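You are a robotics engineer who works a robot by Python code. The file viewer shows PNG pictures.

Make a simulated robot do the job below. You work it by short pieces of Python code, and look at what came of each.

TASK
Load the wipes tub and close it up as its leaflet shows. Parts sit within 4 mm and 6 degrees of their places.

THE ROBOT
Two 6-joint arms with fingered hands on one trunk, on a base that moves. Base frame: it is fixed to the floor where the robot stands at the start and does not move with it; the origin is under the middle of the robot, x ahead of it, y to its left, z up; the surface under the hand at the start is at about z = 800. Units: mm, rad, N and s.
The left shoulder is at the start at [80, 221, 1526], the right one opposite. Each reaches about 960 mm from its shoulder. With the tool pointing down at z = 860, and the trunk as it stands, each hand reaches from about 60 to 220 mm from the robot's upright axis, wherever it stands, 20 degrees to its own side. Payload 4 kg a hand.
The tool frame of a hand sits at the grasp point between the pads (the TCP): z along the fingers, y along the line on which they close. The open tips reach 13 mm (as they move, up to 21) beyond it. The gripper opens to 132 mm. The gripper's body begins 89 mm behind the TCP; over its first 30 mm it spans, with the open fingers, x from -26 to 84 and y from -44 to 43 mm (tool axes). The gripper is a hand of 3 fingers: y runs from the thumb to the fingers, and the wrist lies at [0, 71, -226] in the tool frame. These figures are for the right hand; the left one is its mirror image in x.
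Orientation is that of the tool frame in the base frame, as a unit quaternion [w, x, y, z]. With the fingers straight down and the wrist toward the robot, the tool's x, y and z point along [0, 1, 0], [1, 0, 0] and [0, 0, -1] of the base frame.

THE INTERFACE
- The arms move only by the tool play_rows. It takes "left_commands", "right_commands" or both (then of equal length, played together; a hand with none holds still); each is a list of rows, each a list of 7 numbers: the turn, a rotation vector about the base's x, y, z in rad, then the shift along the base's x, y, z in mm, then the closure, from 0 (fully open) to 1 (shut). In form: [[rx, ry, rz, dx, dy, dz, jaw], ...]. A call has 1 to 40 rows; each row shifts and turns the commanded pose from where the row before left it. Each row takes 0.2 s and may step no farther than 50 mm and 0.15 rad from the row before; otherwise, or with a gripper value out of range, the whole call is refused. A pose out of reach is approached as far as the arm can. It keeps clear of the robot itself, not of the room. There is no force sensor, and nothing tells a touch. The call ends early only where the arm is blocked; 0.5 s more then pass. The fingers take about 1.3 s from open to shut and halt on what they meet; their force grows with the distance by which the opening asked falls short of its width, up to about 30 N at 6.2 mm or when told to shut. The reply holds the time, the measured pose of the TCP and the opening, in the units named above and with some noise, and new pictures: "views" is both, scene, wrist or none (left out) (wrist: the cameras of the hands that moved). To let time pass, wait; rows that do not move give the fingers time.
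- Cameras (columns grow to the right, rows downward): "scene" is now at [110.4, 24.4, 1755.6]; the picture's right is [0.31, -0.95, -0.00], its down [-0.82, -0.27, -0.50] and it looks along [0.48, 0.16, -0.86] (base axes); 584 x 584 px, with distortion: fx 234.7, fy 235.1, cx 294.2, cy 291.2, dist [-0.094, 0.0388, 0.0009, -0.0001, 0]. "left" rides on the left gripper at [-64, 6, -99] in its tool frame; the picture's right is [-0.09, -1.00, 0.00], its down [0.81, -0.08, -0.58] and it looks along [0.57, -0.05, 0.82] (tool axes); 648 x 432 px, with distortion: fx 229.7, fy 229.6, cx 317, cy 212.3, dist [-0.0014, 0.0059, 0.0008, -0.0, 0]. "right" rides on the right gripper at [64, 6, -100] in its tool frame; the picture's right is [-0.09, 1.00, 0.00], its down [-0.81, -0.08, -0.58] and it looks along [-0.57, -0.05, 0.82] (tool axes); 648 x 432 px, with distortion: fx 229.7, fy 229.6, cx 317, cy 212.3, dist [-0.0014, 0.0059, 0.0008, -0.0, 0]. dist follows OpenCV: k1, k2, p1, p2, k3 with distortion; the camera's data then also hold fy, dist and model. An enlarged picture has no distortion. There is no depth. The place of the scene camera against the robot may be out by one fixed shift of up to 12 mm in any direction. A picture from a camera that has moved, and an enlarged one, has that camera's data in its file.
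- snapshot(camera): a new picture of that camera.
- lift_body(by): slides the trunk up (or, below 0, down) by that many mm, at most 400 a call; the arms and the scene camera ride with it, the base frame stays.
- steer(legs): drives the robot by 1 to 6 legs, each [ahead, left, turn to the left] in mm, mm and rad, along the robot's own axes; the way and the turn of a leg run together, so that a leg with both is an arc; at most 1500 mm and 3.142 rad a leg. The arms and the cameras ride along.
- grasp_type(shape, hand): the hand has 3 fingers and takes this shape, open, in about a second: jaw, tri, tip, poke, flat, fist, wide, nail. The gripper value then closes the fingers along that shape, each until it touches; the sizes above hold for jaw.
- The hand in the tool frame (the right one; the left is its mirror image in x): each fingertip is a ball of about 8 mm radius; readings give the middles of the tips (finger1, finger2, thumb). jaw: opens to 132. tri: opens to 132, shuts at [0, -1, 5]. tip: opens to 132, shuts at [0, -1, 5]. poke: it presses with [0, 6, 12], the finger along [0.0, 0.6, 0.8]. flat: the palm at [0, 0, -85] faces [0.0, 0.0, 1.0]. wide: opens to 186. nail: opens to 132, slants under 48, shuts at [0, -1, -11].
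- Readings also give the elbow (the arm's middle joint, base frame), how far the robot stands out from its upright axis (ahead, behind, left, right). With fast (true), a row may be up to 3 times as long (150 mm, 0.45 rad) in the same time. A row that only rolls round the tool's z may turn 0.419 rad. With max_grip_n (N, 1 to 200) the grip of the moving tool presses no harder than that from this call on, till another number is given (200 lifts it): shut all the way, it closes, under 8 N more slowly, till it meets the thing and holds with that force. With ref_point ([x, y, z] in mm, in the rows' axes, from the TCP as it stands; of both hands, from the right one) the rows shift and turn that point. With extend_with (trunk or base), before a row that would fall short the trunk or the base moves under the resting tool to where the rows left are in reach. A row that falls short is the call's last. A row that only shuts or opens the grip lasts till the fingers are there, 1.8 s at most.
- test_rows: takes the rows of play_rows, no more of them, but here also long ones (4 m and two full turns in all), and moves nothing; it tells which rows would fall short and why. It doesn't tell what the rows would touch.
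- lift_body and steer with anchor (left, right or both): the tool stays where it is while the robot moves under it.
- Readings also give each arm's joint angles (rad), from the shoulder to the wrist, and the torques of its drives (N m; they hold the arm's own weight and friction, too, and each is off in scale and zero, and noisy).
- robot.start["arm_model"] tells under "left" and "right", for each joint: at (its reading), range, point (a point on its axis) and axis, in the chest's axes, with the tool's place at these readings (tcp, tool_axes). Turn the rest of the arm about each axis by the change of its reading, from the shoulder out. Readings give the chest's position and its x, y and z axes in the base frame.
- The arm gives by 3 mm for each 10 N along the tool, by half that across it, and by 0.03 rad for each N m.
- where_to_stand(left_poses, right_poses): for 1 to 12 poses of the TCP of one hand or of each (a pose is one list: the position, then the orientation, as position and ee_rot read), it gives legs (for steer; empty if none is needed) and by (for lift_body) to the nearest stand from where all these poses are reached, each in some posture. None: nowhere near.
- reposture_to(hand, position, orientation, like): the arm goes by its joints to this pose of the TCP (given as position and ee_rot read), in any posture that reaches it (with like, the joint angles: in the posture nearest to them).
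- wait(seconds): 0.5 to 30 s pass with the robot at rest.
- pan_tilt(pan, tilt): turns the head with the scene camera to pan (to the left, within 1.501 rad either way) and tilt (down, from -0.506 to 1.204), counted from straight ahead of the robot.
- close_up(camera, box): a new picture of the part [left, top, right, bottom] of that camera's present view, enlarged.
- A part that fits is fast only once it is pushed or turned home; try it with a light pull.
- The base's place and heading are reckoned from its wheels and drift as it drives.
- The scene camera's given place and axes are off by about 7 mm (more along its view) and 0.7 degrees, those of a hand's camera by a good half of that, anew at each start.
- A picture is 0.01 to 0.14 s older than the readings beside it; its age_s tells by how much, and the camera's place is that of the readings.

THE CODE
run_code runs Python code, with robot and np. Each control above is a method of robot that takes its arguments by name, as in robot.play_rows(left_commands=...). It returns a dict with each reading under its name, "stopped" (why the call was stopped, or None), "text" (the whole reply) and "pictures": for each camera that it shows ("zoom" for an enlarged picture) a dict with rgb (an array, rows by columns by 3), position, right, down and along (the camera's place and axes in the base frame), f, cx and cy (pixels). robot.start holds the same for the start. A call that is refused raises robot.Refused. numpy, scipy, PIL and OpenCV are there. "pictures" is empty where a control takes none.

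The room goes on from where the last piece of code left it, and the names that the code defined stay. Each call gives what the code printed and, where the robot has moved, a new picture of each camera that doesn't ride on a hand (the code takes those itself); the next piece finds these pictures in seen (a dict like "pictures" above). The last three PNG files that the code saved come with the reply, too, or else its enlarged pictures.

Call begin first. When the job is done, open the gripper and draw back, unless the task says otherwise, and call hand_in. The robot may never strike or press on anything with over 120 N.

Request:
begin()

```text
The code runs in /workdir/runs/start0.
clock: 0.0
left_position: [728.4, 220.5, 1019.9]
left_ee_rot: [0.175, 0.685, 0.685, 0.175]
left_opening: 131.6
left_shape: jaw
left_fingertips: [[-11.6, 73.9, 5.8], [12.2, 73.5, 4.9], [0.2, -75.4, 4.6]]
left_joint angles: [0.0, 0.637, 0.0, 1.065, 0.0, -1.897, 0.0]
left_joint torques: [0.18, 13.19, 2.02, 7.07, -0.01, 0.04, -0.55]
left_elbow: [331.8, 218.9, 1249.9]
right_position: [676.7, -207.0, 1016.5]
right_ee_rot: [0.0, 0.707, 0.707, 0.0]
right_opening: 131.8
right_shape: jaw
right_fingertips: [[11.9, 74.3, 5.0], [-12.2, 74.0, 4.9], [-0.3, -75.2, 3.5]]
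right_joint angles: [-0.021, 1.035, 0.0, 0.284, 0.016, -2.014, 0.023]
right_joint torques: [-0.04, 25.09, 1.34, 7.36, -0.01, -0.56, 0.02]
right_elbow: [422.8, -209.1, 1366.4]
trunk travel left (down, up): [-779.0, 61.0]
robot x, y, heading: [1.3, -0.1, 0.004]
stands out: [807.0, 290.0, 293.0, 294.0]
chest position: [6.0, 0.7, 1525.7]
chest axes: [[1.0, 0.0, -0.0039], [0.0, 1.0, -0.0001], [0.0039, 0.0001, 1.0]]
head pan, tilt: [0.319, 1.038]
at 0 s; pictures: scene
```

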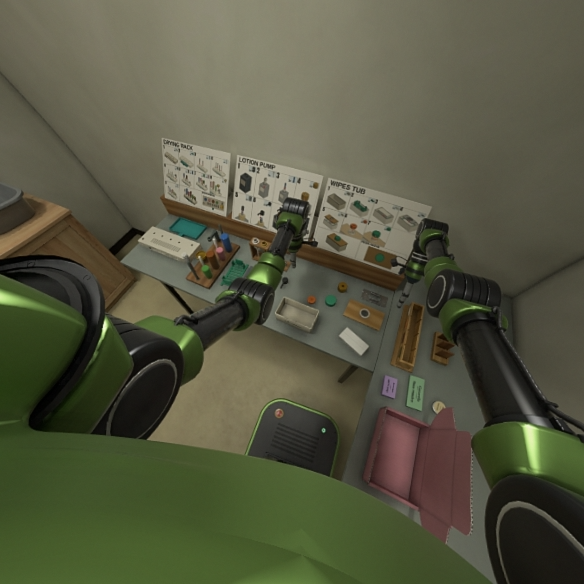

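```python
from PIL import Image
def save(p, name):
    Image.fromarray(p['rgb']).save(name)
r = robot.close_up(camera='scene', box=[315,170,435,290])
print(r['text'])
save(r['pictures']['zoom'],'a.png')
r = robot.close_up(camera='scene', box=[270,255,400,385])
save(r['pictures']['zoom'],'b.png')
print({k:v for k,v in r['pictures']['zoom'].items() if k!='rgb'}, r['pictures']['zoom']['rgb'].shape)
print(robot.start.keys())
print(robot.start['arm_model'])
```

```text
4.60 times; it has an f, cx and cy of its own
{'position': array([ 110.4,   24.4, 1755.6]), 'right': array([ 0.3146, -0.9492, -0.0012]), 'down': array([-0.82  , -0.2712, -0.504 ]), 'along': array([ 0.4781,  0.1596, -0.8637]), 'f': 1025.4, 'cx': 107.3, 'cy': 161.9, 'age_s': 0.114} (584, 584, 3)
dict_keys(['stopped', 'text', 'clock', 'left_position', 'left_ee_rot', 'left_opening', 'left_shape', 'left_fingertips', 'left_joint angles', 'left_joint torques', 'left_elbow', 'right_position', 'right_ee_rot', 'right_opening', 'right_shape', 'right_fingertips', 'right_joint angles', 'right_joint torques', 'right_elbow', 'trunk travel left (down, up)', 'robot x, y, heading', 'stands out', 'chest position', 'chest axes', 'head pan, tilt', 'pictures', 'arm_model'])
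{'left': {'at': [0.0, 0.63722, 0.0, 1.06395, -0.00035, -1.8963, -0.00052], 'range': [[-1.8675, 1.8675], [-1.15192, 2.16421], [0.0, 0.0], [0.03491, 2.56563], [-2.86234, 2.86234], [-2.00713, 2.00713], [-3.00197, 3.00197]], 'point': [[73.6, 220.7, 104.1], [74.0, 220.7, 0.4], [141.3, 220.8, -89.7], [328.7, 220.8, -277.4], [442.2, 220.8, -300.3], [672.7, 220.8, -269.2], [659.4, 220.8, -338.0]], 'axis': [[-0.0039, -0.0001, 1.0], [0.0, -1.0, -0.0001], [0.0, 0.0, 0.0], [0.0, -1.0, -0.0001], [-0.991, 0.0, -0.1338], [0.0, -1.0, -0.0003], [0.1902, -0.0003, 0.9817]], 'slides': [False, False, False, False, False, False, False], 'tcp': [720.4, 220.8, -500.8], 'tool_axes': [[0.0005, 1.0, 0.0002], [0.8743, -0.0005, 0.4854], [0.4854, 0.0, -0.8743]]}, 'right': {'at': [-0.02129, 1.03481, 0.0, 0.28379, 0.01518, -2.01463, 0.02286], 'range': [[-1.8675, 1.8675], [-1.15192, 2.16421], [0.0, 0.0], [0.03491, 2.56563], [-2.86234, 2.86234], [-2.00713, 2.00713], [-3.00197, 3.00197]], 'point': [[73.6, -220.9, 104.0], [74.0, -220.9, 0.4], [170.9, -218.9, -56.6], [416.3, -213.6, -157.1], [513.1, -211.6, -220.7], [738.5, -206.8, -277.9], [693.8, -206.8, -331.7]], 'axis': [[0.0039, 0.0001, -1.0], [0.0213, -0.9998, 0.0], [0.0, 0.0, 0.0], [0.0213, -0.9998, 0.0], [0.9692, 0.0206, -0.2456], [0.0176, -0.9997, -0.0147], [-0.6382, 0.0001, -0.7699]], 'slides': [False, False, False, False, False, False, False], 'tcp': [669.1, -206.7, -503.9], 'tool_axes': [[0.0, 1.0, 0.0001], [1.0, 0.0, 0.006], [0.006, 0.0001, -1.0]]}}
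at 0 s; pictures: a.png, b.png
```

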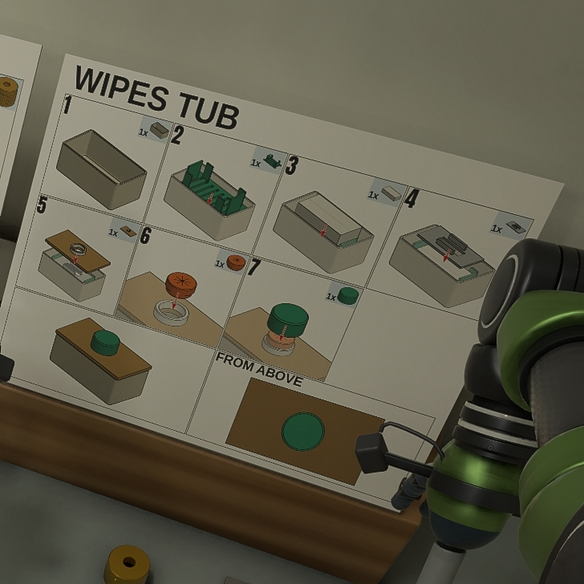

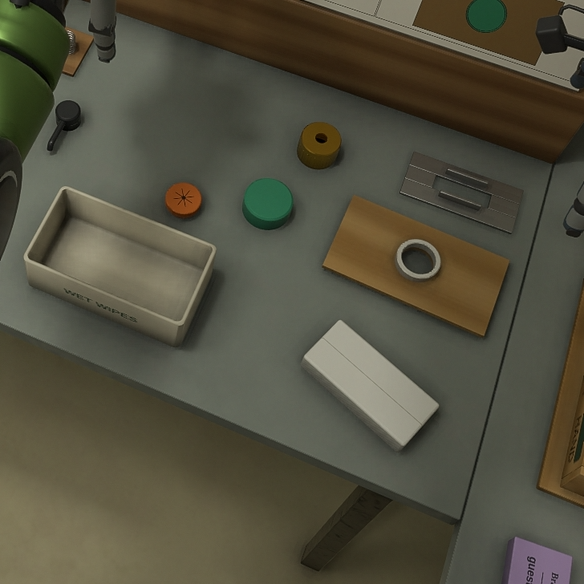

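```python
r = robot.close_up(camera='scene', box=[320,180,380,240]); save(r['pictures']['zoom'],'a.png')
r = robot.close_up(camera='scene', box=[368,195,428,255]); save(r['pictures']['zoom'],'b.png')
r = robot.close_up(camera='scene', box=[170,205,300,335]); save(r['pictures']['zoom'],'c.png')
```

```text
at 0 s; pictures: a.png, b.png, c.png
```

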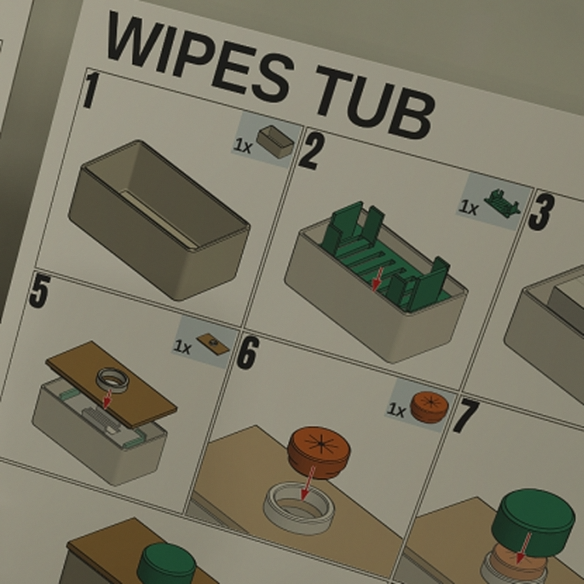

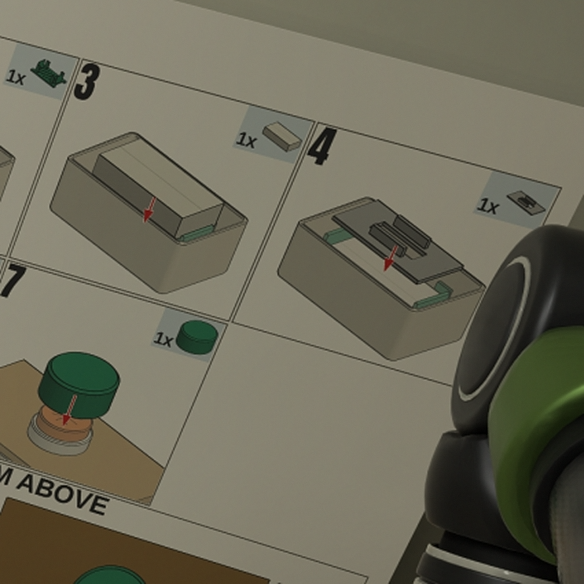

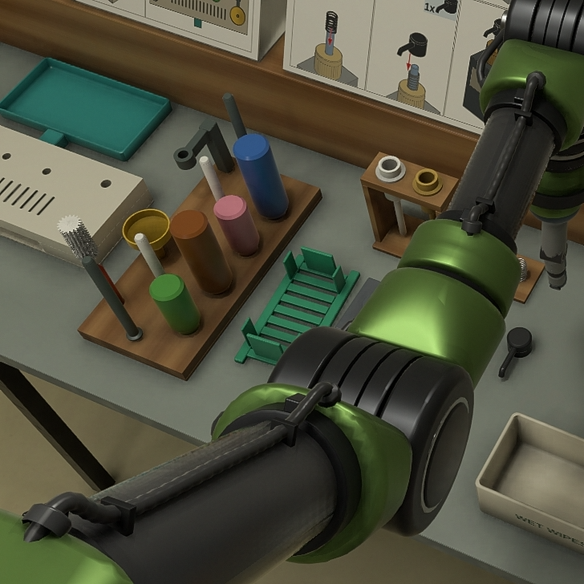

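```python
import cv2
from scipy.spatial.transform import Rotation as Rot
np.set_printoptions(precision=3, suppress=True, linewidth=150)
def ray(p,u,v):
    if 'dist' in p and p['dist'] is not None:
        K=np.array([[p['f'],0,p['cx']],[0,p.get('fy',p['f']),p['cy']],[0,0,1.]])
        x,y=cv2.undistortPointsIter(np.array([[[u,v]]],float),K,np.array(p['dist'],float),None,None,(3,100,1e-9))[0,0]
    else:
        x=(u-p['cx'])/p['f']; y=(v-p['cy'])/p['f']
    d=np.array(p['along'])+x*np.array(p['right'])+y*np.array(p['down'])
    return np.array(p['position'],float), d/np.linalg.norm(d)
def onz(p,u,v,z):
    o,d=ray(p,u,v); return o+d*(z-o[2])/d[2]
def proj(p,P):
    P=np.atleast_2d(P)-np.array(p['position'])
    c=np.stack([P@np.array(p['right']),P@np.array(p['down']),P@np.array(p['along'])],1)
    if 'dist' in p and p['dist'] is not None:
        K=np.array([[p['f'],0,p['cx']],[0,p.get('fy',p['f']),p['cy']],[0,0,1.]])
        return cv2.projectPoints(c,np.zeros(3),np.zeros(3),K,np.array(p['dist'],float))[0][:,0]
    return np.stack([c[:,0]/c[:,2]*p['f']+p['cx'],c[:,1]/c[:,2]*p['f']+p['cy']],1)
def tri(obs):
    A=np.zeros((3,3));b=np.zeros(3)
    rs=[ray(*o) for o in obs]
    for o,d in rs:
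        M=np.eye(3)-np.outer(d,d);A+=M;b+=M@o
    X=np.linalg.solve(A,b)
    return X,[round(float(np.linalg.norm(np.cross(X-o,d))),2) for o,d in rs]
def snap(c):
    return robot.snapshot(camera=c)['pictures'][c]
def zoom(c,box):
    return robot.close_up(camera=c,box=[int(x) for x in box])['pictures']['zoom']
pl=snap('left');pr=snap('right');ps=snap('scene')
save(pl,'a.png');save(pr,'b.png')
print({k:v for k,v in pl.items() if k!='rgb'})
print({k:v for k,v in ps.items() if k!='rgb'})
for n,(u,v) in dict(tub=(297,316),wipes=(354,342),lid=(365,314),plate=(375,297),cap=(331,300),noz=(311,299),cradle=(236,272)).items():
    print(n,onz(ps,u,v,800))
```

```text
{'position': array([ 685.3,  157.7, 1110.4]), 'right': array([-0.874, -0.094, -0.477]), 'down': array([-0.343,  0.815,  0.467]), 'along': array([ 0.344,  0.572, -0.745]), 'f': 229.7, 'cx': 317.0, 'cy': 212.3, 'fy': 229.6, 'dist': array([-0.001,  0.006,  0.001, -0.   ,  0.   ]), 'model': 'radial', 'age_s': 0.103}
{'position': array([ 110.4,   24.4, 1755.6]), 'right': array([ 0.315, -0.949, -0.001]), 'down': array([-0.82 , -0.271, -0.504]), 'along': array([ 0.478,  0.16 , -0.864]), 'f': 234.7, 'cx': 294.2, 'cy': 291.2, 'fy': 235.1, 'dist': array([-0.094,  0.039,  0.001, -0.   ,  0.   ]), 'model': 'radial', 'age_s': 0.114}
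tub [522.365 149.081 800.   ]
wipes [ 483.436 -116.714  800.   ]
lid [ 626.94  -138.703  800.   ]
plate [ 728.74  -169.118  800.   ]
cap [648.176  24.661 800.   ]
noz [624.187 114.063 800.   ]
cradle [653.381 511.298 800.   ]
at 0 s; pictures: a.png, b.png
```

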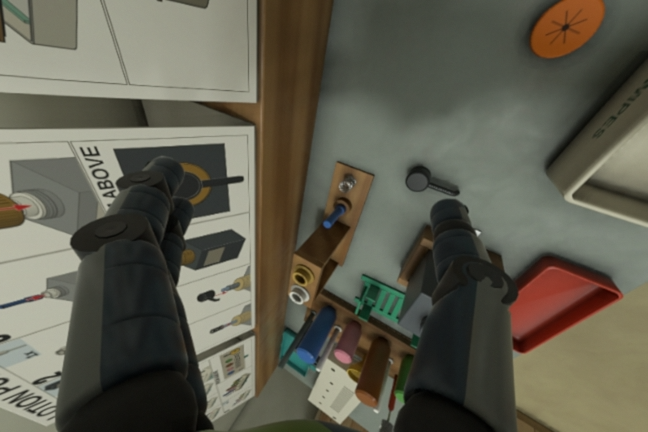

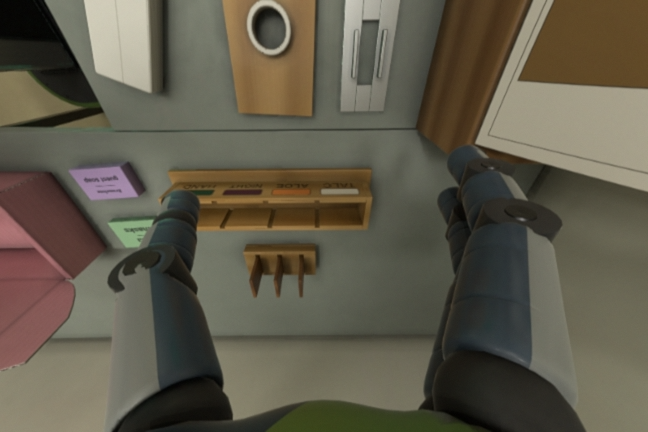

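```python
S={'r':robot.start}
def q2R(q): return Rot.from_quat([q[1],q[2],q[3],q[0]])
def R2q(R):
    x=R.as_quat(); return [float(x[3]),float(x[0]),float(x[1]),float(x[2])]
def pose(h):
    r=S['r']; return np.array(r[h+'_position'],float), q2R(r[h+'_ee_rot'])
Rdown=Rot.from_matrix(np.array([[0,1,0],[1,0,0],[0,0,-1.]]).T)
def Rd(yaw=0,tilt=0):
    # yaw (deg) about base z; tilt (deg): fingers lean toward the tool's +y
    return Rot.from_euler('z',yaw,degrees=True)*Rot.from_euler('y',-tilt,degrees=True)*Rdown
JAW={'left':0.0,'right':0.0}
CMD={h:pose(h) for h in ('left','right')}
def mkrows(p0,R0,p1,R1,j0,j1=None,step=40,rstep=0.12,nmin=1):
    dp=np.array(p1,float)-p0; rv=(R1*R0.inv()).as_rotvec()
    n=int(max(nmin,np.ceil(np.linalg.norm(dp)/step),np.ceil(np.linalg.norm(rv)/rstep)))
    if j1 is None: j1=j0
    return [[*map(float,rv/n),*map(float,dp/n),float(j0+(j1-j0)*(i+1)/n)] for i in range(n)]
def show(h):
    r=S['r']; p,R=pose(h)
    e=(R*CMD[h][1].inv()).as_rotvec()
    print(h,'pos',p,'err',p-CMD[h][0],'rerr',np.degrees(e).round(1),'open',r[h+'_opening'],'t',r['clock'],'stopped',r['stopped'])
def play(h,rows,**kw):
    for i in range(0,len(rows),40):
        r=robot.play_rows(**{h+'_commands':rows[i:i+40]},**{'views':'none',**kw}); S['r']=r
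        if r['stopped']:
            print('STOPPED',r['stopped'],r['text']); CMD[h]=pose(h); return False
    return True
def test(h,p,R=None):
    p0,R0=CMD[h]
    rows=mkrows(p0,R0,p,R if R is not None else R0,JAW[h])
    t=robot.test_rows(**{h+'_commands':rows}); print(t['text']); return t
def move(h,p=None,R=None,jaw=None,step=40,rstep=0.12,quiet=False,**kw):
    p0,R0=CMD[h]
    p=p0 if p is None else np.array(p,float); R=R0 if R is None else R
    rows=mkrows(p0,R0,p,R,JAW[h],jaw,step,rstep)
    ok=play(h,rows,**kw)
    if jaw is not None: JAW[h]=jaw
    if ok: CMD[h]=(p,R)
    if not quiet: show(h)
    return ok
print(np.degrees((Rd(0,0)*pose('left')[1].inv()).as_rotvec()))
t=test('left',[600,400,1080],Rd(0,0))
print(t.keys())
```

```text
[ 0.    28.662  0.   ]
left hand would fall short: row 2, 3, 4, 5, 6 (row 2: joint 5 at its end (1 is at the shoulder); short by 37.0 mm and 0.087 rad; no clear posture reaches the last pose from here; it does with the base 600.0 mm ahead and 0.0 to the left; with extend_with the robot looks for a place from which the rows are in reach)
left fingertips at the last pose, as now bent (base frame): [[673.0, 388.0, 1075.0], [673.0, 412.0, 1075.0], [524.0, 400.0, 1077.0]]
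dict_keys(['stopped', 'text', 'left hand would fall short', 'left fingertips at the last pose, as now bent (base frame)', 'pictures'])
at 0 s; pictures: scene
```

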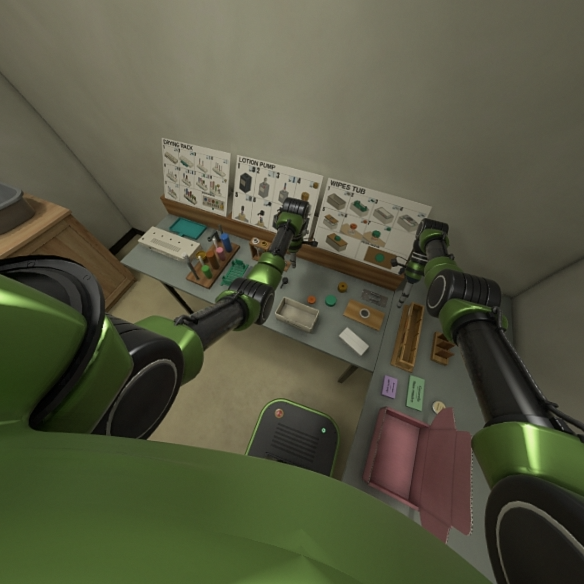

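```python
from scipy.optimize import least_squares
AM=robot.start['arm_model']
def chest():
    r=S['r']; return np.array(r['chest position'],float), np.array(r['chest axes'],float).T
def fk(h,q,ch=None,full=False):
    m=AM[h]; c,C=ch if ch is not None else chest()
    T=np.eye(4); pts=[]
    for i in range(7):
        a=np.array(m['axis'][i]); p=np.array(m['point'][i])
        pts.append(c+C@(T[:3,:3]@p+T[:3,3]))
        if np.linalg.norm(a)<.5: continue
        R=cv2.Rodrigues(a/np.linalg.norm(a)*(q[i]-m['at'][i]))[0]
        Ti=np.eye(4);Ti[:3,:3]=R;Ti[:3,3]=p-R@p; T=T@Ti
    p=c+C@(T[:3,:3]@np.array(m['tcp'])+T[:3,3]); R=C@T[:3,:3]@np.array(m['tool_axes']).T
    if full: return p,R,np.array(pts)
    return p,R
IDX=[0,1,3,4,5,6]
def ik(h,p,R,q0=None,ch=None):
    m=AM[h]; lo=np.array(m['range'])[IDX,0]; hi=np.array(m['range'])[IDX,1]
    if q0 is None: q0=S['r'][h+'_joint angles']
    x0=np.clip(np.array(q0)[IDX],lo+1e-3,hi-1e-3); Rm=R.as_matrix()
    def f(x):
        q=np.zeros(7);q[IDX]=x; pp,RR=fk(h,q,ch)
        return np.r_[pp-p,200*cv2.Rodrigues(RR@Rm.T)[0].ravel()]
    s=least_squares(f,x0,bounds=(lo,hi),max_nfev=60)
    q=np.zeros(7);q[IDX]=s.x
    return q,float(np.linalg.norm(s.fun))
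print(fk('left',S['r']['left_joint angles'])[0], fk('right',S['r']['right_joint angles'])[0])
for h,p in [('left',[650,510,830]),('left',[520,150,830]),('left',[520,150,980]),('right',[520,150,830]),('right',[520,150,980]),('right',[730,-170,810]),('right',[480,-120,810])]:
    print(h,p)
    for yaw in (0,45,90,135,170,-170,-135,-90,-45):
        q,e=ik(h,np.array(p,float),Rd(yaw),q0=[0,.6,0,1,0,-1.2,np.radians(yaw)*(1 if h=='left' else -1)])
        print('  ',yaw,q,round(e,1))
```

```text
[ 724.41   221.415 1022.304] [ 673.447 -206.035 1019.334]
left [650, 510, 830]
   0 [ 0.429  0.841  0.     0.211 -0.27  -1.407 -0.332] 86.1
   45 [ 0.496  0.844  0.     0.211  0.184 -1.428  0.226] 88.0
   90 [ 0.549  0.824  0.     0.211  0.592 -1.24   0.757] 71.4
   135 [ 0.563  0.795  0.     0.211  0.869 -0.892  1.257] 43.7
   170 [ 0.535  0.776  0.     0.211  0.898 -0.538  1.744] 23.3
   -170 [ 0.418  0.834  0.     0.035 -0.328 -0.099 -3.002] 43.8
   -135 [ 0.433  0.771  0.     0.211 -0.685 -0.346 -2.213] 16.4
   -90 [ 0.377  0.79   0.     0.211 -0.899 -0.809 -1.361] 38.1
   -45 [ 0.381  0.819  0.     0.211 -0.658 -1.184 -0.854] 66.6
left [520, 150, 830]
   0 [-0.139  0.488  0.     0.72   0.094 -1.9    0.137] 0.0
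   45 [-0.044  0.38   0.     0.895  0.504 -1.764  0.802] 0.0
   90 [-0.002  0.207  0.     1.146  0.71  -1.403  1.43 ] 0.0
   135 [-0.055  0.061  0.     1.331  0.57  -0.918  2.168] 0.0
   170 [-0.127  0.016  0.     1.38   0.117 -0.698  3.002] 9.9
   -170 [-0.222  0.03   0.     1.366 -0.364 -0.772 -2.564] 0.0
   -135 [-0.302  0.112  0.     1.269 -0.686 -1.117 -1.828] 0.0
   -90 [-0.313  0.28   0.     1.045 -0.658 -1.576 -1.175] 0.0
   -45 [-0.243  0.439  0.     0.802 -0.352 -1.847 -0.532] 0.0
left [520, 150, 980]
   0 [-0.15   0.162  0.     1.532  0.124 -2.007  0.218] 90.9
   45 [-0.061  0.226  0.     1.521  0.595 -2.007  1.097] 37.3
   90 [-0.002  0.164  0.     1.644  0.712 -1.751  1.726] 0.0
   135 [-0.055  0.034  0.     1.803  0.46  -1.307  2.412] 0.0
   170 [-0.113 -0.012  0.     1.849  0.115 -1.137  3.002] 17.2
   -170 [-0.222  0.005  0.     1.835 -0.271 -1.195 -2.729] 0.0
   -135 [-0.302  0.081  0.     1.748 -0.609 -1.477 -2.106] 0.0
   -90 [-0.313  0.224  0.     1.565 -0.715 -1.938 -1.473] 0.0
   -45 [-0.218  0.199  0.     1.521 -0.439 -2.007 -0.783] 66.7
right [520, 150, 830]
   0 [-0.633  0.807  0.     0.211  0.388 -1.453  0.497] 45.4
   45 [-0.708  0.816  0.     0.211 -0.049 -1.536 -0.062] 53.0
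   90 [-0.78   0.802  0.     0.211 -0.474 -1.409 -0.613] 41.3
   135 [-0.818  0.774  0.     0.211 -0.787 -1.106 -1.125] 15.1
   170 [-0.802  0.582  0.     0.555 -0.774 -0.866 -1.729] 0.0
   -170 [-0.607  0.778  0.     0.035  0.481 -0.104  3.002] 74.3
   -135 [-0.688  0.438  0.     0.803  0.12  -0.549  2.964] 0.0
   -90 [-0.598  0.58   0.     0.559  0.773 -0.865  1.733] 0.0
   -45 [-0.585  0.78   0.     0.211  0.732 -1.185  1.014] 21.5
right [520, 150, 980]
   0 [-0.627  0.814  0.     0.601  0.423 -1.978  0.683] 0.0
   45 [-0.709  0.977  0.     0.28  -0.053 -1.953 -0.078] 0.0
   90 [-0.786  0.767  0.     0.69  -0.509 -1.945 -0.854] 0.0
   135 [-0.823  0.555  0.     1.063 -0.699 -1.631 -1.573] 0.0
   170 [-0.802  0.423  0.     1.276 -0.584 -1.309 -2.124] 0.0
   -170 [-0.557  0.293  0.     1.4    0.263 -0.927  3.002] 114.6
   -135 [-0.681  0.34   0.     1.4    0.095 -1.046  3.002] 4.0
   -90 [-0.598  0.422  0.     1.278  0.583 -1.308  2.128] 0.0
   -45 [-0.579  0.599  0.     0.99   0.689 -1.717  1.423] 0.0
right [730, -170, 810]
   0 [-0.071  0.826  0.     0.211  0.045 -1.379  0.054] 105.9
   45 [-0.131  0.817  0.     0.211 -0.403 -1.293 -0.483] 98.4
   90 [-0.164  0.79   0.     0.211 -0.767 -1.022 -0.974] 75.8
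   135 [-0.151  0.762  0.     0.211 -0.974 -0.616 -1.478] 48.8
   170 [-0.103  0.749  0.     0.211 -0.701 -0.256 -2.243] 35.4
   -170 [-0.067  0.748  0.     0.211  0.337 -0.194  2.728] 34.2
   -135 [-0.013  0.757  0.     0.211  0.976 -0.524  1.604] 44.3
   -90 [ 0.012  0.784  0.     0.211  0.824 -0.952  1.068] 70.3
   -45 [-0.014  0.813  0.     0.211  0.484 -1.253  0.583] 94.8
right [480, -120, 810]
   0 [-0.21   0.381  0.     0.829  0.142 -1.894  0.207] 0.0
   45 [-0.322  0.354  0.     0.871 -0.304 -1.856 -0.453] 0.0
   90 [-0.404  0.216  0.     1.072 -0.633 -1.599 -1.083] 0.0
   135 [-0.406  0.053  0.     1.279 -0.715 -1.145 -1.707] 0.0
   170 [-0.329 -0.036  0.     1.379 -0.464 -0.765 -2.396] 0.0
   -170 [-0.183 -0.061  0.     1.398  0.153 -0.633  3.002] 21.3
   -135 [-0.143 -0.024  0.     1.366  0.549 -0.83   2.229] 0.0
   -90 [-0.074  0.111  0.     1.209  0.72  -1.332  1.462] 0.0
   -45 [-0.111  0.275  0.     0.989  0.533 -1.722  0.853] 0.0
at 0 s; pictures: none, as the robot has not moved
```

```python
t=test('left',[640,380,1040],Rd(0,35))
if not t['left hand would fall short'] or 'no' in str(t['left hand would fall short'])[:4]:
    move('left',[640,380,1040],Rd(0,35))
    pl=snap('left'); save(pl,'a.png')
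print(t['left hand would fall short'])
```

```text
every row is in reach
left fingertips at the last pose, as now bent (base frame): [[702.0, 368.0, 1079.0], [702.0, 392.0, 1079.0], [579.0, 380.0, 994.0]]
Traceback (most recent call last):
  File "code6", line 3, in <module>
    if not t['left hand would fall short'] or 'no' in str(t['left hand would fall short'])[:4]:
           ~^^^^^^^^^^^^^^^^^^^^^^^^^^^^^^
KeyError: 'left hand would fall short'
at 0 s; pictures: scene
```

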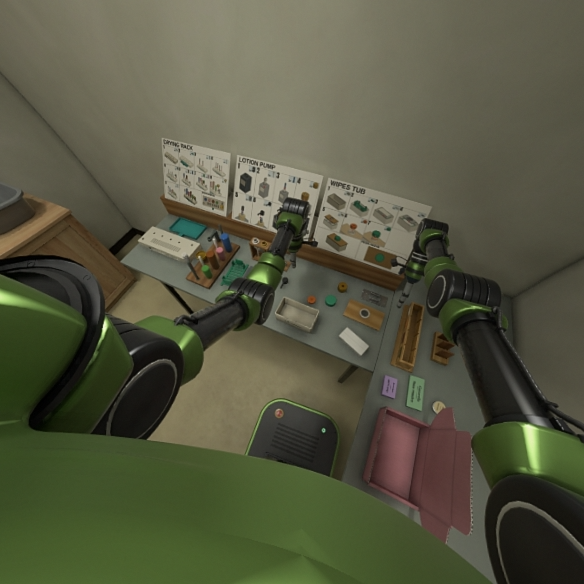

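```python
def reach(h,p,R=None):
    p0,R0=CMD[h]
    rows=mkrows(p0,R0,p,R if R is not None else R0,JAW[h])
    t=robot.test_rows(**{h+'_commands':rows})
    ok='every row is in reach' in t['text']
    if not ok: print(t['text'])
    return ok
def go(h,p=None,R=None,**kw):
    p=CMD[h][0] if p is None else p
    if not reach(h,p,R): raise RuntimeError('not in reach')
    ok=move(h,p,R,**kw)
    if not ok: raise RuntimeError('stopped')
go('left',[640,380,1040],Rd(0,35))
pl=snap('left'); save(pl,'a.png')
print(S['r']['text'])
```

```text
left pos [ 640.1  381.8 1038.7] err [ 0.1  1.8 -1.3] rerr [-0.1  0.1  0.2] open 131.6 t 1.8 stopped None
clock: 1.8
left_position: [640.1, 381.8, 1038.7]
left_ee_rot: [0.212, 0.673, 0.676, 0.212]
left_opening: 131.6
left_shape: jaw
left_fingertips: [[-11.6, 73.9, 5.8], [12.2, 73.5, 4.9], [0.2, -75.4, 4.6]]
left_joint angles: [0.321, 0.379, 0.0, 1.524, -0.028, -1.983, -0.328]
left_joint torques: [-0.39, 9.78, 2.11, 7.2, -0.04, 0.15, -0.49]
left_elbow: [243.3, 273.6, 1192.1]
right_position: [676.4, -207.0, 1016.4]
right_ee_rot: [-0.001, 0.707, 0.707, -0.001]
right_opening: 131.8
right_shape: jaw
right_fingertips: [[11.9, 74.3, 5.0], [-12.2, 74.0, 4.9], [-0.3, -75.2, 3.5]]
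right_joint angles: [-0.021, 1.042, 0.0, 0.269, 0.016, -2.011, 0.023]
right_joint torques: [0.18, 24.21, 0.84, 7.4, 0.04, -0.67, -0.03]
right_elbow: [419.0, -215.1, 1368.4]
left joints allow a turn about the tool's z of: [2.618, -3.316]
trunk travel left (down, up): [-779.0, 61.0]
robot x, y, heading: [1.3, -0.1, 0.004]
stands out: [804.0, 290.0, 431.0, 294.0]
chest position: [6.5, 0.7, 1524.8]
chest axes: [[1.0, 0.0, -0.0038], [0.0, 1.0, -0.0002], [0.0038, 0.0002, 1.0]]
head pan, tilt: [0.319, 1.038]
at 2 s; pictures: scene, a.png
```

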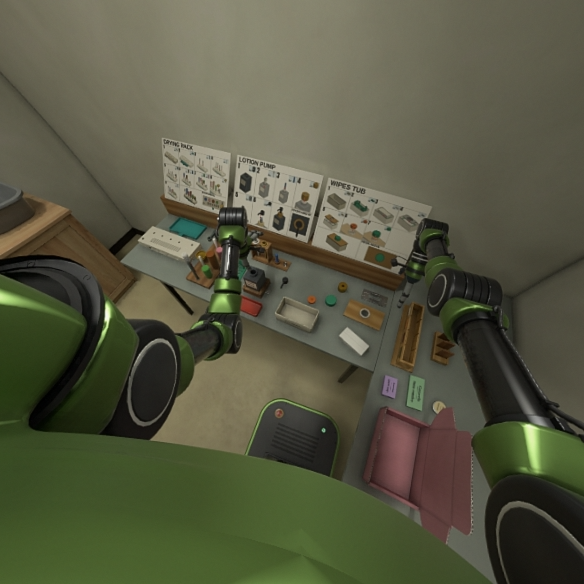

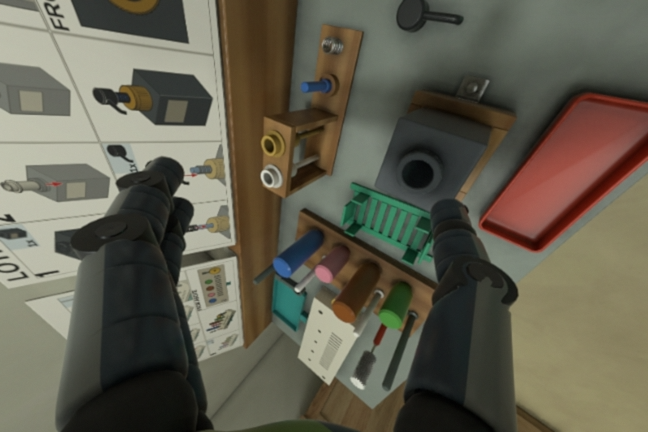

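```python
zl1=zoom('left',[320,140,500,290]); save(zl1,'a.png')
z=zoom('scene',[312,228,362,278]); save(z,'b.png')
z=zoom('scene',[345,195,385,235]); save(z,'c.png')
```

```text
at 2 s; pictures: a.png, b.png, c.png
```

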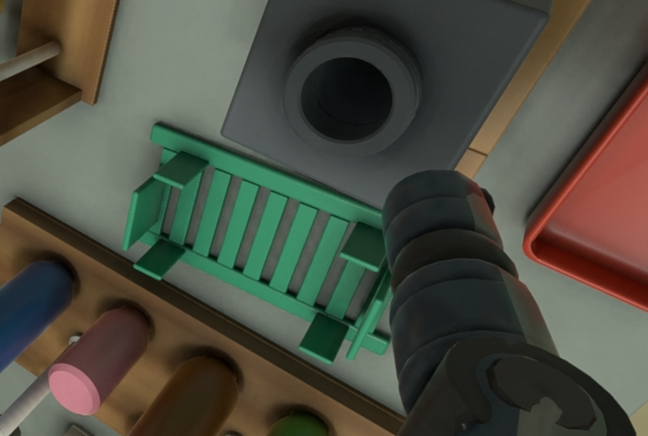

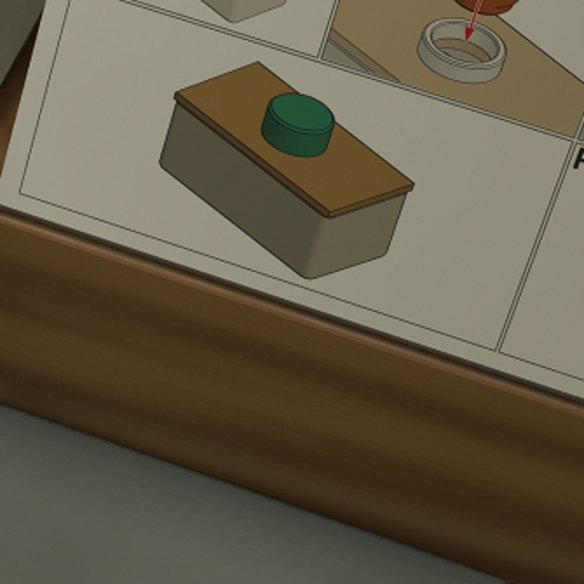

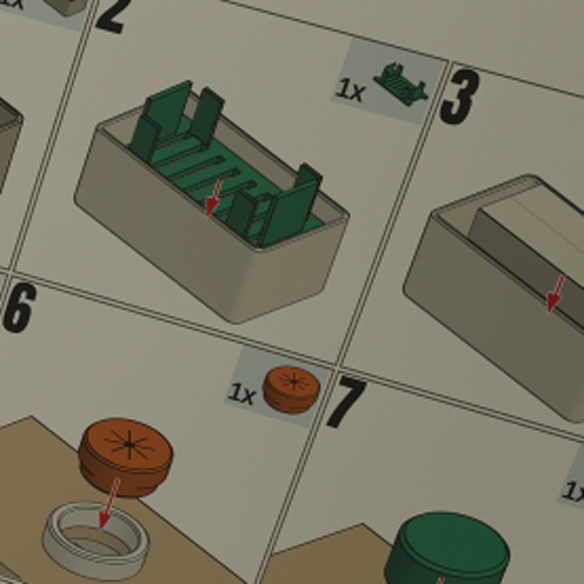

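```python
VIEWS=[]
def toolcam(p,h):
    # camera data in the tool frame, from the reading
    pass
go('left',[600,250,1030],Rd(-30,30))
go('left',[560,130,960],Rd(-90,0))
r=robot.snapshot(camera='left'); print(r['text']); print(r.keys())
pl=r['pictures']['left']; save(pl,'a.png')
p,R=pose('left')
print(R.inv().apply(pl['position']-p), R.inv().apply([pl['right'],pl['down'],pl['along']]))
```

```text
left hand would fall short: row 3, 4 (row 3: joint 5 at its end (1 is at the shoulder); short by 27.0 mm and 0.105 rad; the last pose is in reach with the trunk moved by 50.0 mm; with extend_with the robot looks for a place from which the rows are in reach)
left fingertips at the last pose, as now bent (base frame): [[650.0, 207.0, 1063.0], [662.0, 227.0, 1063.0], [544.0, 282.0, 990.0]]
Traceback (most recent call last):
  File "code9", line 6, in <module>
    go('left',[600,250,1030],Rd(-30,30))
    ~~^^^^^^^^^^^^^^^^^^^^^^^^^^^^^^^^^^
  File "code7", line 11, in go
    if not reach(h,p,R): raise RuntimeError('not in reach')
                         ^^^^^^^^^^^^^^^^^^^^^^^^^^^^^^^^^^
RuntimeError: not in reach
at 2 s; pictures: scene
```

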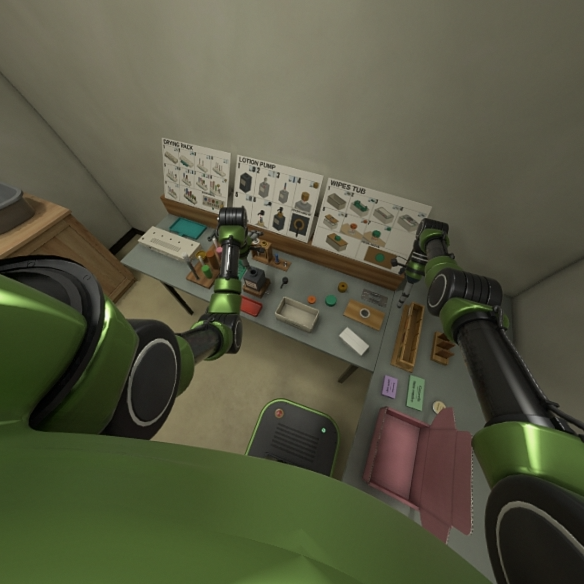

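```python
def lean(R,deg,az=0):
    # lean the fingers toward azimuth az (deg) by deg
    ax=np.array([np.sin(np.radians(az)),-np.cos(np.radians(az)),0]); return Rot.from_rotvec(ax*np.radians(deg))*R
go('left',[640,200,1010],lean(Rd(-30),35))
go('left',[600,140,970],lean(Rd(-90),20))
go('left',[560,130,950],Rd(-90,0))
r=robot.snapshot(camera='left'); print(r['text']); print(r.keys())
pl=r['pictures']['left']; save(pl,'a.png')
p,R=pose('left')
print(R.inv().apply(pl['position']-p), R.inv().apply([pl['right'],pl['down'],pl['along']]))
```

```text
left pos [ 639.5  200.8 1010.4] err [-0.5  0.8  0.4] rerr [ 0.1 -0.  -0.1] open 131.6 t 3.9 stopped None
left pos [598.6 139.2 971.9] err [-1.4 -0.8  1.9] rerr [ 0.2  0.1 -0.2] open 131.6 t 6.2 stopped None
left pos [559.2 130.  952.8] err [-0.8  0.   2.8] rerr [ 0.2  0.2 -0.2] open 131.6 t 7.4 stopped None
taken
dict_keys(['stopped', 'text', 'taken', 'pictures'])
[-63.575   5.456 -99.169] [[-0.091 -0.996  0.001]
 [ 0.815 -0.075 -0.575]
 [ 0.572 -0.051  0.818]]
at 7 s; pictures: scene, a.png
```

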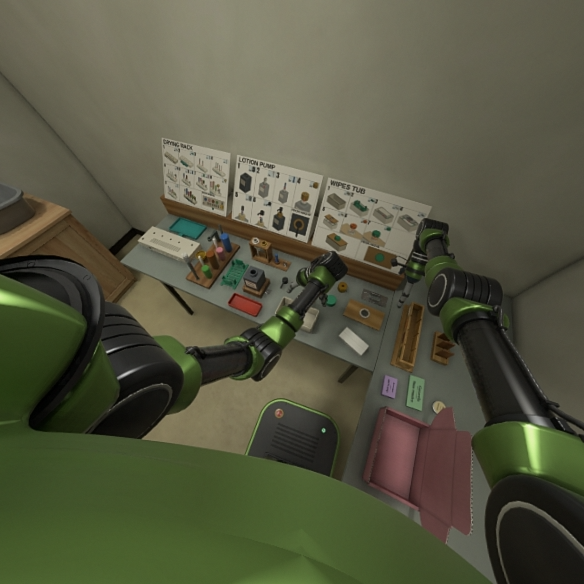

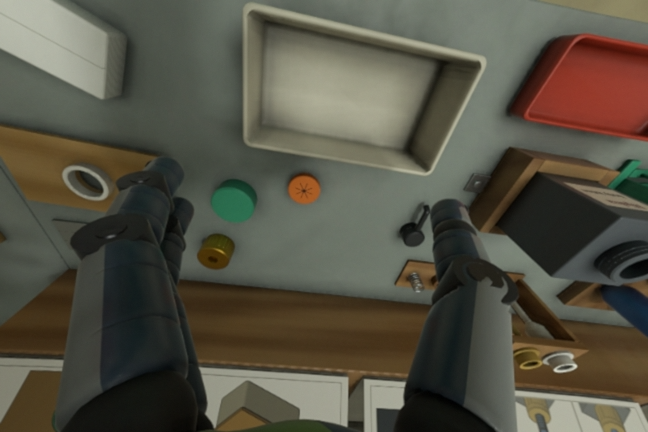

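```python
z1=zoom('left',[250,152,358,224]); save(z1,'a.png')
z2=zoom('left',[225,0,495,180]); save(z2,'b.png')
z3=zoom('left',[170,170,320,270]); save(z3,'c.png')
print({k:v for k,v in z1.items() if k!='rgb'})
print({k:v for k,v in pl.items() if k!='rgb'})
```

```text
{'position': array([ 496. ,  124.4, 1052.2]), 'right': array([-0.087,  0.996,  0.003]), 'down': array([0.818, 0.07 , 0.572]), 'along': array([ 0.569,  0.052, -0.821]), 'f': 1377.5, 'cx': 401.8, 'cy': 364.0, 'age_s': 0.103}
{'position': array([ 496. ,  124.4, 1052.2]), 'right': array([-0.087,  0.996,  0.003]), 'down': array([0.818, 0.07 , 0.572]), 'along': array([ 0.569,  0.052, -0.821]), 'f': 229.7, 'cx': 317.0, 'cy': 212.3, 'fy': 229.6, 'dist': array([-0.001,  0.006,  0.001, -0.   ,  0.   ]), 'model': 'radial', 'age_s': 0.103}
at 7 s; pictures: a.png, b.png, c.png
```

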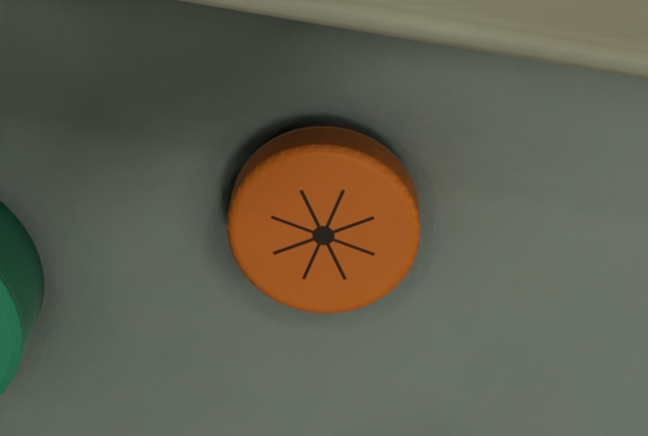

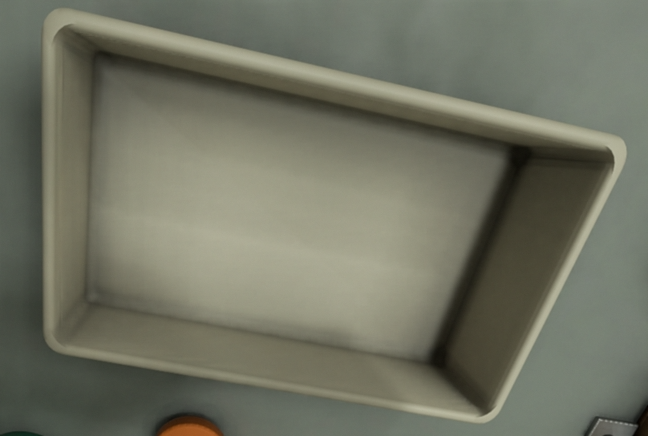

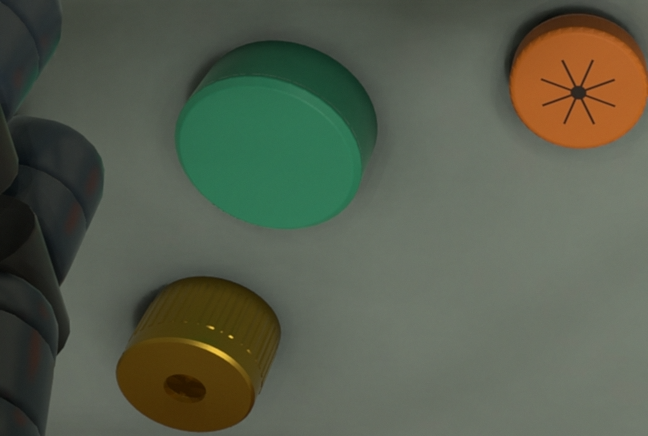

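```python
from scipy import ndimage as ndi
def zoomat(c,pic,P,w=108):
    u,v=proj(pic,P)[0]; W,H=(584,584) if c=='scene' else (648,432)
    hh=w*H/W
    l=int(np.clip(u-w/2,0,W-w)); t=int(np.clip(v-hh/2,0,H-hh))
    return zoom(c,[l,t,l+w,t+hh])
def star(z):
    a=z['rgb'].astype(float); m=(a[...,0]>1.35*a[...,1])&(a[...,1]>1.4*a[...,2])&(a[...,0]>80)
    m=ndi.binary_closing(m,iterations=4); lab,n=ndi.label(m)
    if n==0: return None
    k=np.argmax(ndi.sum(m,lab,range(1,n+1)))+1; M=ndi.binary_erosion(ndi.binary_fill_holes(lab==k),iterations=10)
    if M.sum()<300: return None
    g=ndi.gaussian_filter(a[...,0],3); g2=np.where(M,g,999); v,u=np.unravel_index(np.argmin(g2),g.shape)
    if g[v,u]>0.6*np.median(g[M]): return None
    yy,xx=np.mgrid[:g.shape[0],:g.shape[1]]
    w=np.clip(g[v,u]+20-g,0,None)*(np.hypot(xx-u,yy-v)<22)
    return (w*xx).sum()/w.sum(),(w*yy).sum()/w.sum()
NOZ=np.array([620,113,812.])
CAL={'left':[],'right':[]}
def calview(h):
    p=snap(h); z=zoomat(h,p,NOZ); s=star(z)
    d=dict(h=h,pic=p,z=z,s=s,pose=pose(h)); CAL[h].append(d)
    print('  star',None if s is None else (np.round(s,1),onz(z,*s,812)))
    return d
calview('left')
for p,R in [([590,130,900],Rd(-90)),([520,160,930],Rd(-130)),([620,100,920],Rd(-60)),([630,60,900],Rd(-20)),([640,120,900],Rd(10)),([610,100,930],Rd(50)),([600,110,920],Rd(90)),([560,100,930],Rd(130))]:
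    go('left',p,R); d=calview('left')
save(d['pic'],'a.png')
```

```text
star (array([365.2, 283. ]), array([632.741, 121.324, 812.   ]))
left pos [588.5 131.  901.5] err [-1.5  1.   1.5] rerr [ 0.1  0.2 -0.2] open 131.6 t 8.3 stopped None
  star (array([375.3, 295.9]), array([632.712, 120.772, 812.   ]))
left pos [518.8 161.2 932.5] err [-1.2  1.2  2.5] rerr [ 0.2  0.3 -0.1] open 131.6 t 10.2 stopped None
  star (array([376.5, 248.3]), array([632.055, 116.715, 812.   ]))
left pos [619.8  99.4 923.6] err [-0.2 -0.6  3.6] rerr [ 0.1  0.1 -0.2] open 131.6 t 13.6 stopped None
  star (array([341.5, 314.6]), array([630.756, 124.072, 812.   ]))
left hand would fall short: row 2, 3, 4, 5, 6 (row 2: the arm is stretched; short by 5.0 mm and 0.07 rad; no clear posture reaches the last pose from here; it does with the base 600.0 mm ahead and 0.0 to the left; it does with the tool turned by [-0.175, -0.489, 0.0] rad about the base axes; with extend_with the robot looks for a place from which the rows are in reach)
left fingertips at the last pose, as now bent (base frame): [[694.0, 23.0, 896.0], [703.0, 45.0, 896.0], [559.0, 85.0, 897.0]]
Traceback (most recent call last):
  File "code12", line 28, in <module>
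    go('left',p,R); d=calview('left')
    ~~^^^^^^^^^^^^
  File "code7", line 11, in go
    if not reach(h,p,R): raise RuntimeError('not in reach')
                         ^^^^^^^^^^^^^^^^^^^^^^^^^^^^^^^^^^
RuntimeError: not in reach
at 14 s; pictures: scene, 039_zoom.png, 043_zoom.png, 047_zoom.png
```

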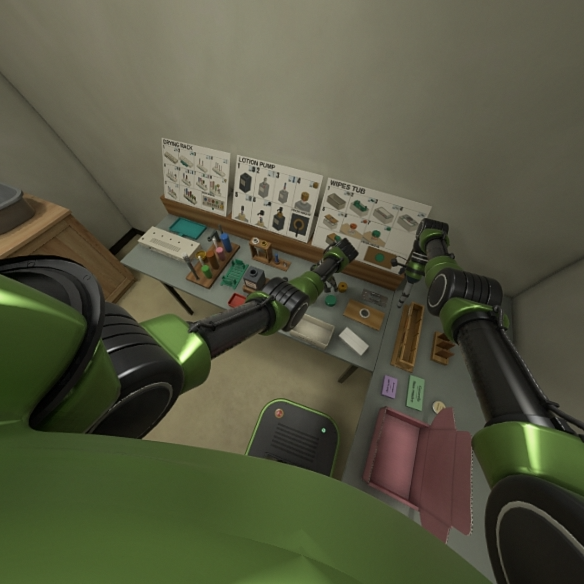

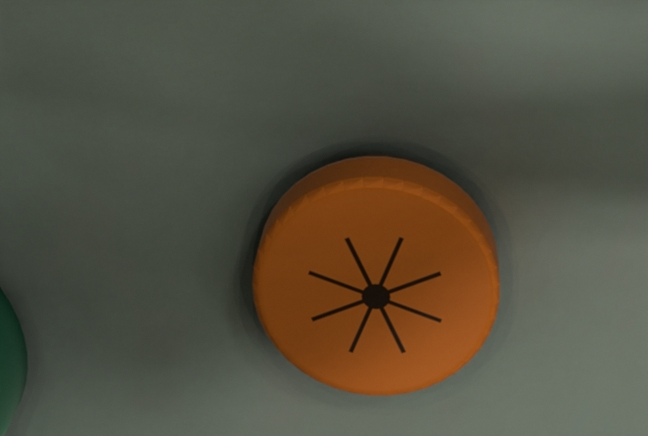

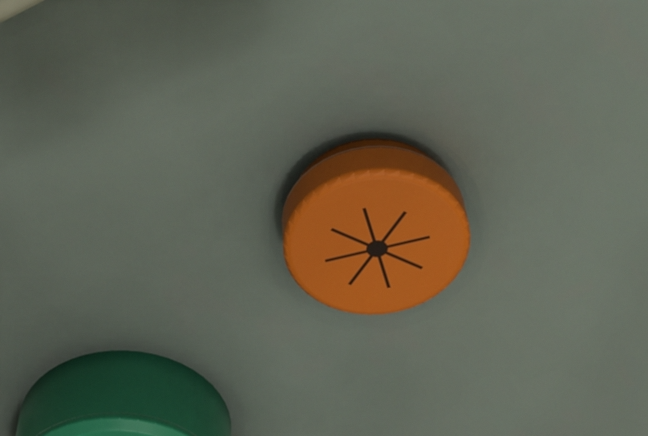

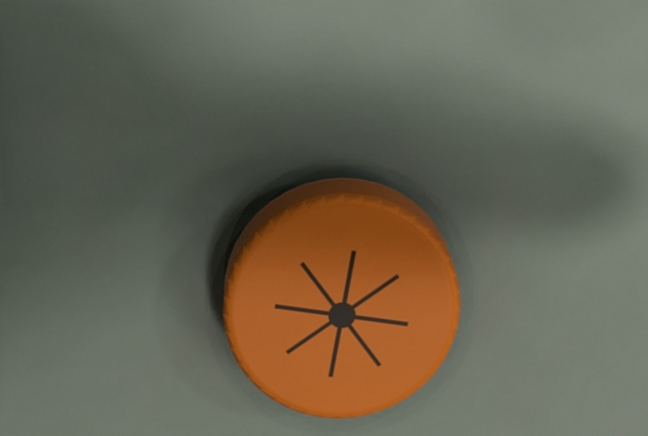

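```python
NOZ=np.array([632,121,812.])
for p,R in [([620,90,920],lean(Rd(-20),20)),([630,120,900],lean(Rd(10),22)),([610,100,930],lean(Rd(50),15)),([600,110,920],lean(Rd(90),8)),([590,100,930],Rd(130)),([610,110,880],Rd(120))]:
    go('left',p,R); d=calview('left')
save(d['pic'],'a.png')
```

```text
left pos [618.3  90.  921. ] err [-1.7  0.   1. ] rerr [ 0.1  0.1 -0.1] open 131.6 t 16.2 stopped None
  star (array([334.6, 259.9]), array([632.332, 128.037, 812.   ]))
left pos [628.2 120.2 901.8] err [-1.8  0.2  1.8] rerr [ 0.  -0.1 -0.2] open 131.6 t 17.6 stopped None
  star (array([336.3, 286.2]), array([627.594, 128.742, 812.   ]))
left pos [609.2 100.1 931.5] err [-0.8  0.1  1.5] rerr [-0.   0.1 -0.1] open 131.6 t 19.5 stopped None
  star (array([309., 269.]), array([626.511, 127.998, 812.   ]))
left pos [598.6 110.6 921.2] err [-1.4  0.6  1.2] rerr [-0.1  0.2  0.2] open 131.6 t 21.3 stopped None
  star (array([292.7, 286.2]), array([622.456, 125.63 , 812.   ]))
left pos [589.3  99.3 932. ] err [-0.7 -0.7  2. ] rerr [-0.2 -0.1  0.1] open 131.6 t 22.9 stopped None
  star (array([275.7, 267.6]), array([622.755, 121.802, 812.   ]))
left pos [606.8 112.9 882.5] err [-3.2  2.9  2.5] rerr [-0.1  0.2  0.3] open 131.6 t 23.9 stopped None
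  star (array([274.8, 282.9]), array([622.304, 121.902, 812.   ]))
at 24 s; pictures: scene, a.png
```

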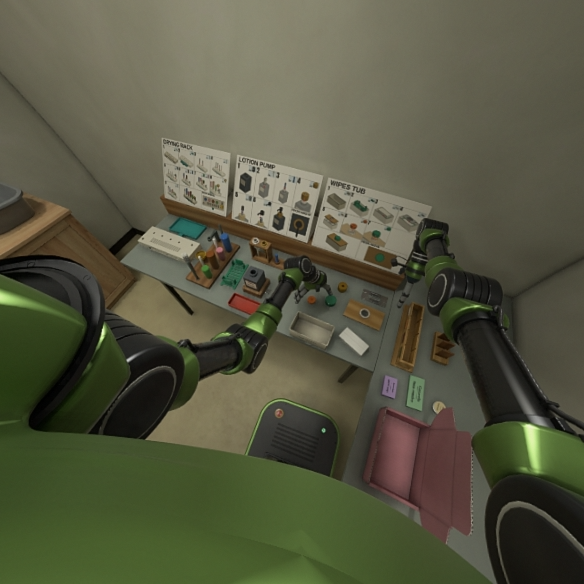

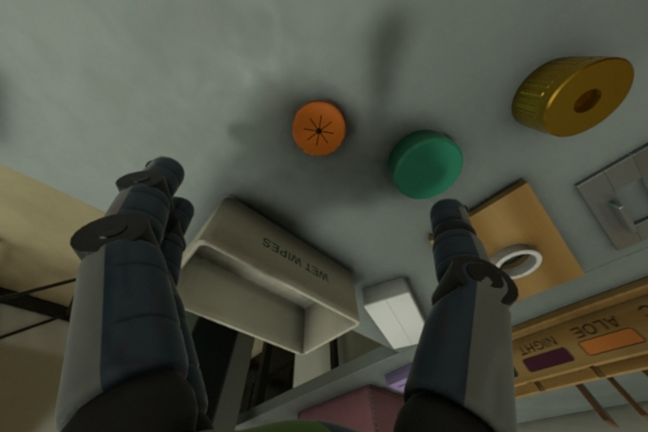

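```python
def sheet(ims,cols,name,scale=1.0):
    ims=[cv2.resize(i,None,fx=scale,fy=scale,interpolation=cv2.INTER_AREA) if scale!=1 else i for i in ims]
    H=max(i.shape[0] for i in ims);W=max(i.shape[1] for i in ims)
    rows=int(np.ceil(len(ims)/cols)); out=np.zeros((rows*H,cols*W,3),np.uint8)
    for k,i in enumerate(ims): out[(k//cols)*H:(k//cols)*H+i.shape[0],(k%cols)*W:(k%cols)*W+i.shape[1]]=i
    Image.fromarray(out).save(name)
sheet([d['pic']['rgb'] for d in CAL['left'][:6]],2,'a.png')
z=zoom('scene',[270,255,400,385]); save(z,'b.png')
print({k:v for k,v in z.items() if k!='rgb'})
print(S['r']['text'])
```

```text
{'position': array([ 110.1,   24.1, 1754.8]), 'right': array([ 0.315, -0.949, -0.001]), 'down': array([-0.82 , -0.271, -0.504]), 'along': array([ 0.478,  0.16 , -0.864]), 'f': 1025.4, 'cx': 107.3, 'cy': 161.9, 'age_s': 0.115}
clock: 23.9
left_position: [606.8, 112.9, 882.5]
left_ee_rot: [-0.002, -0.261, 0.965, 0.0]
left_opening: 131.6
left_shape: jaw
left_fingertips: [[-11.6, 73.9, 5.8], [12.2, 73.5, 4.9], [0.2, -75.4, 4.6]]
left_joint angles: [-0.094, 0.318, 0.0, 1.159, 0.623, -1.108, 2.014]
left_joint torques: [0.15, 9.51, 2.21, 7.18, 0.42, 0.52, -0.64]
left_elbow: [234.3, 205.2, 1181.5]
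right_position: [678.2, -206.6, 1016.7]
right_ee_rot: [-0.001, 0.707, 0.707, -0.001]
right_opening: 131.8
right_shape: jaw
right_fingertips: [[11.9, 74.3, 5.0], [-12.2, 74.0, 4.9], [-0.3, -75.2, 3.5]]
right_joint angles: [-0.021, 1.044, 0.0, 0.267, 0.016, -2.009, 0.023]
right_joint torques: [-0.45, 23.84, 0.56, 7.85, 0.06, -0.68, -0.04]
right_elbow: [422.2, -215.5, 1370.5]
left joints allow a turn about the tool's z of: [1.396, -0.698]
trunk travel left (down, up): [-779.0, 61.0]
robot x, y, heading: [1.3, -0.1, 0.004]
stands out: [804.0, 290.0, 299.0, 294.0]
chest position: [5.6, -1.0, 1524.9]
chest axes: [[1.0, 0.0, -0.0037], [0.0, 1.0, 0.0001], [0.0037, -0.0001, 1.0]]
head pan, tilt: [0.319, 1.038]
at 24 s; pictures: a.png, b.png
```

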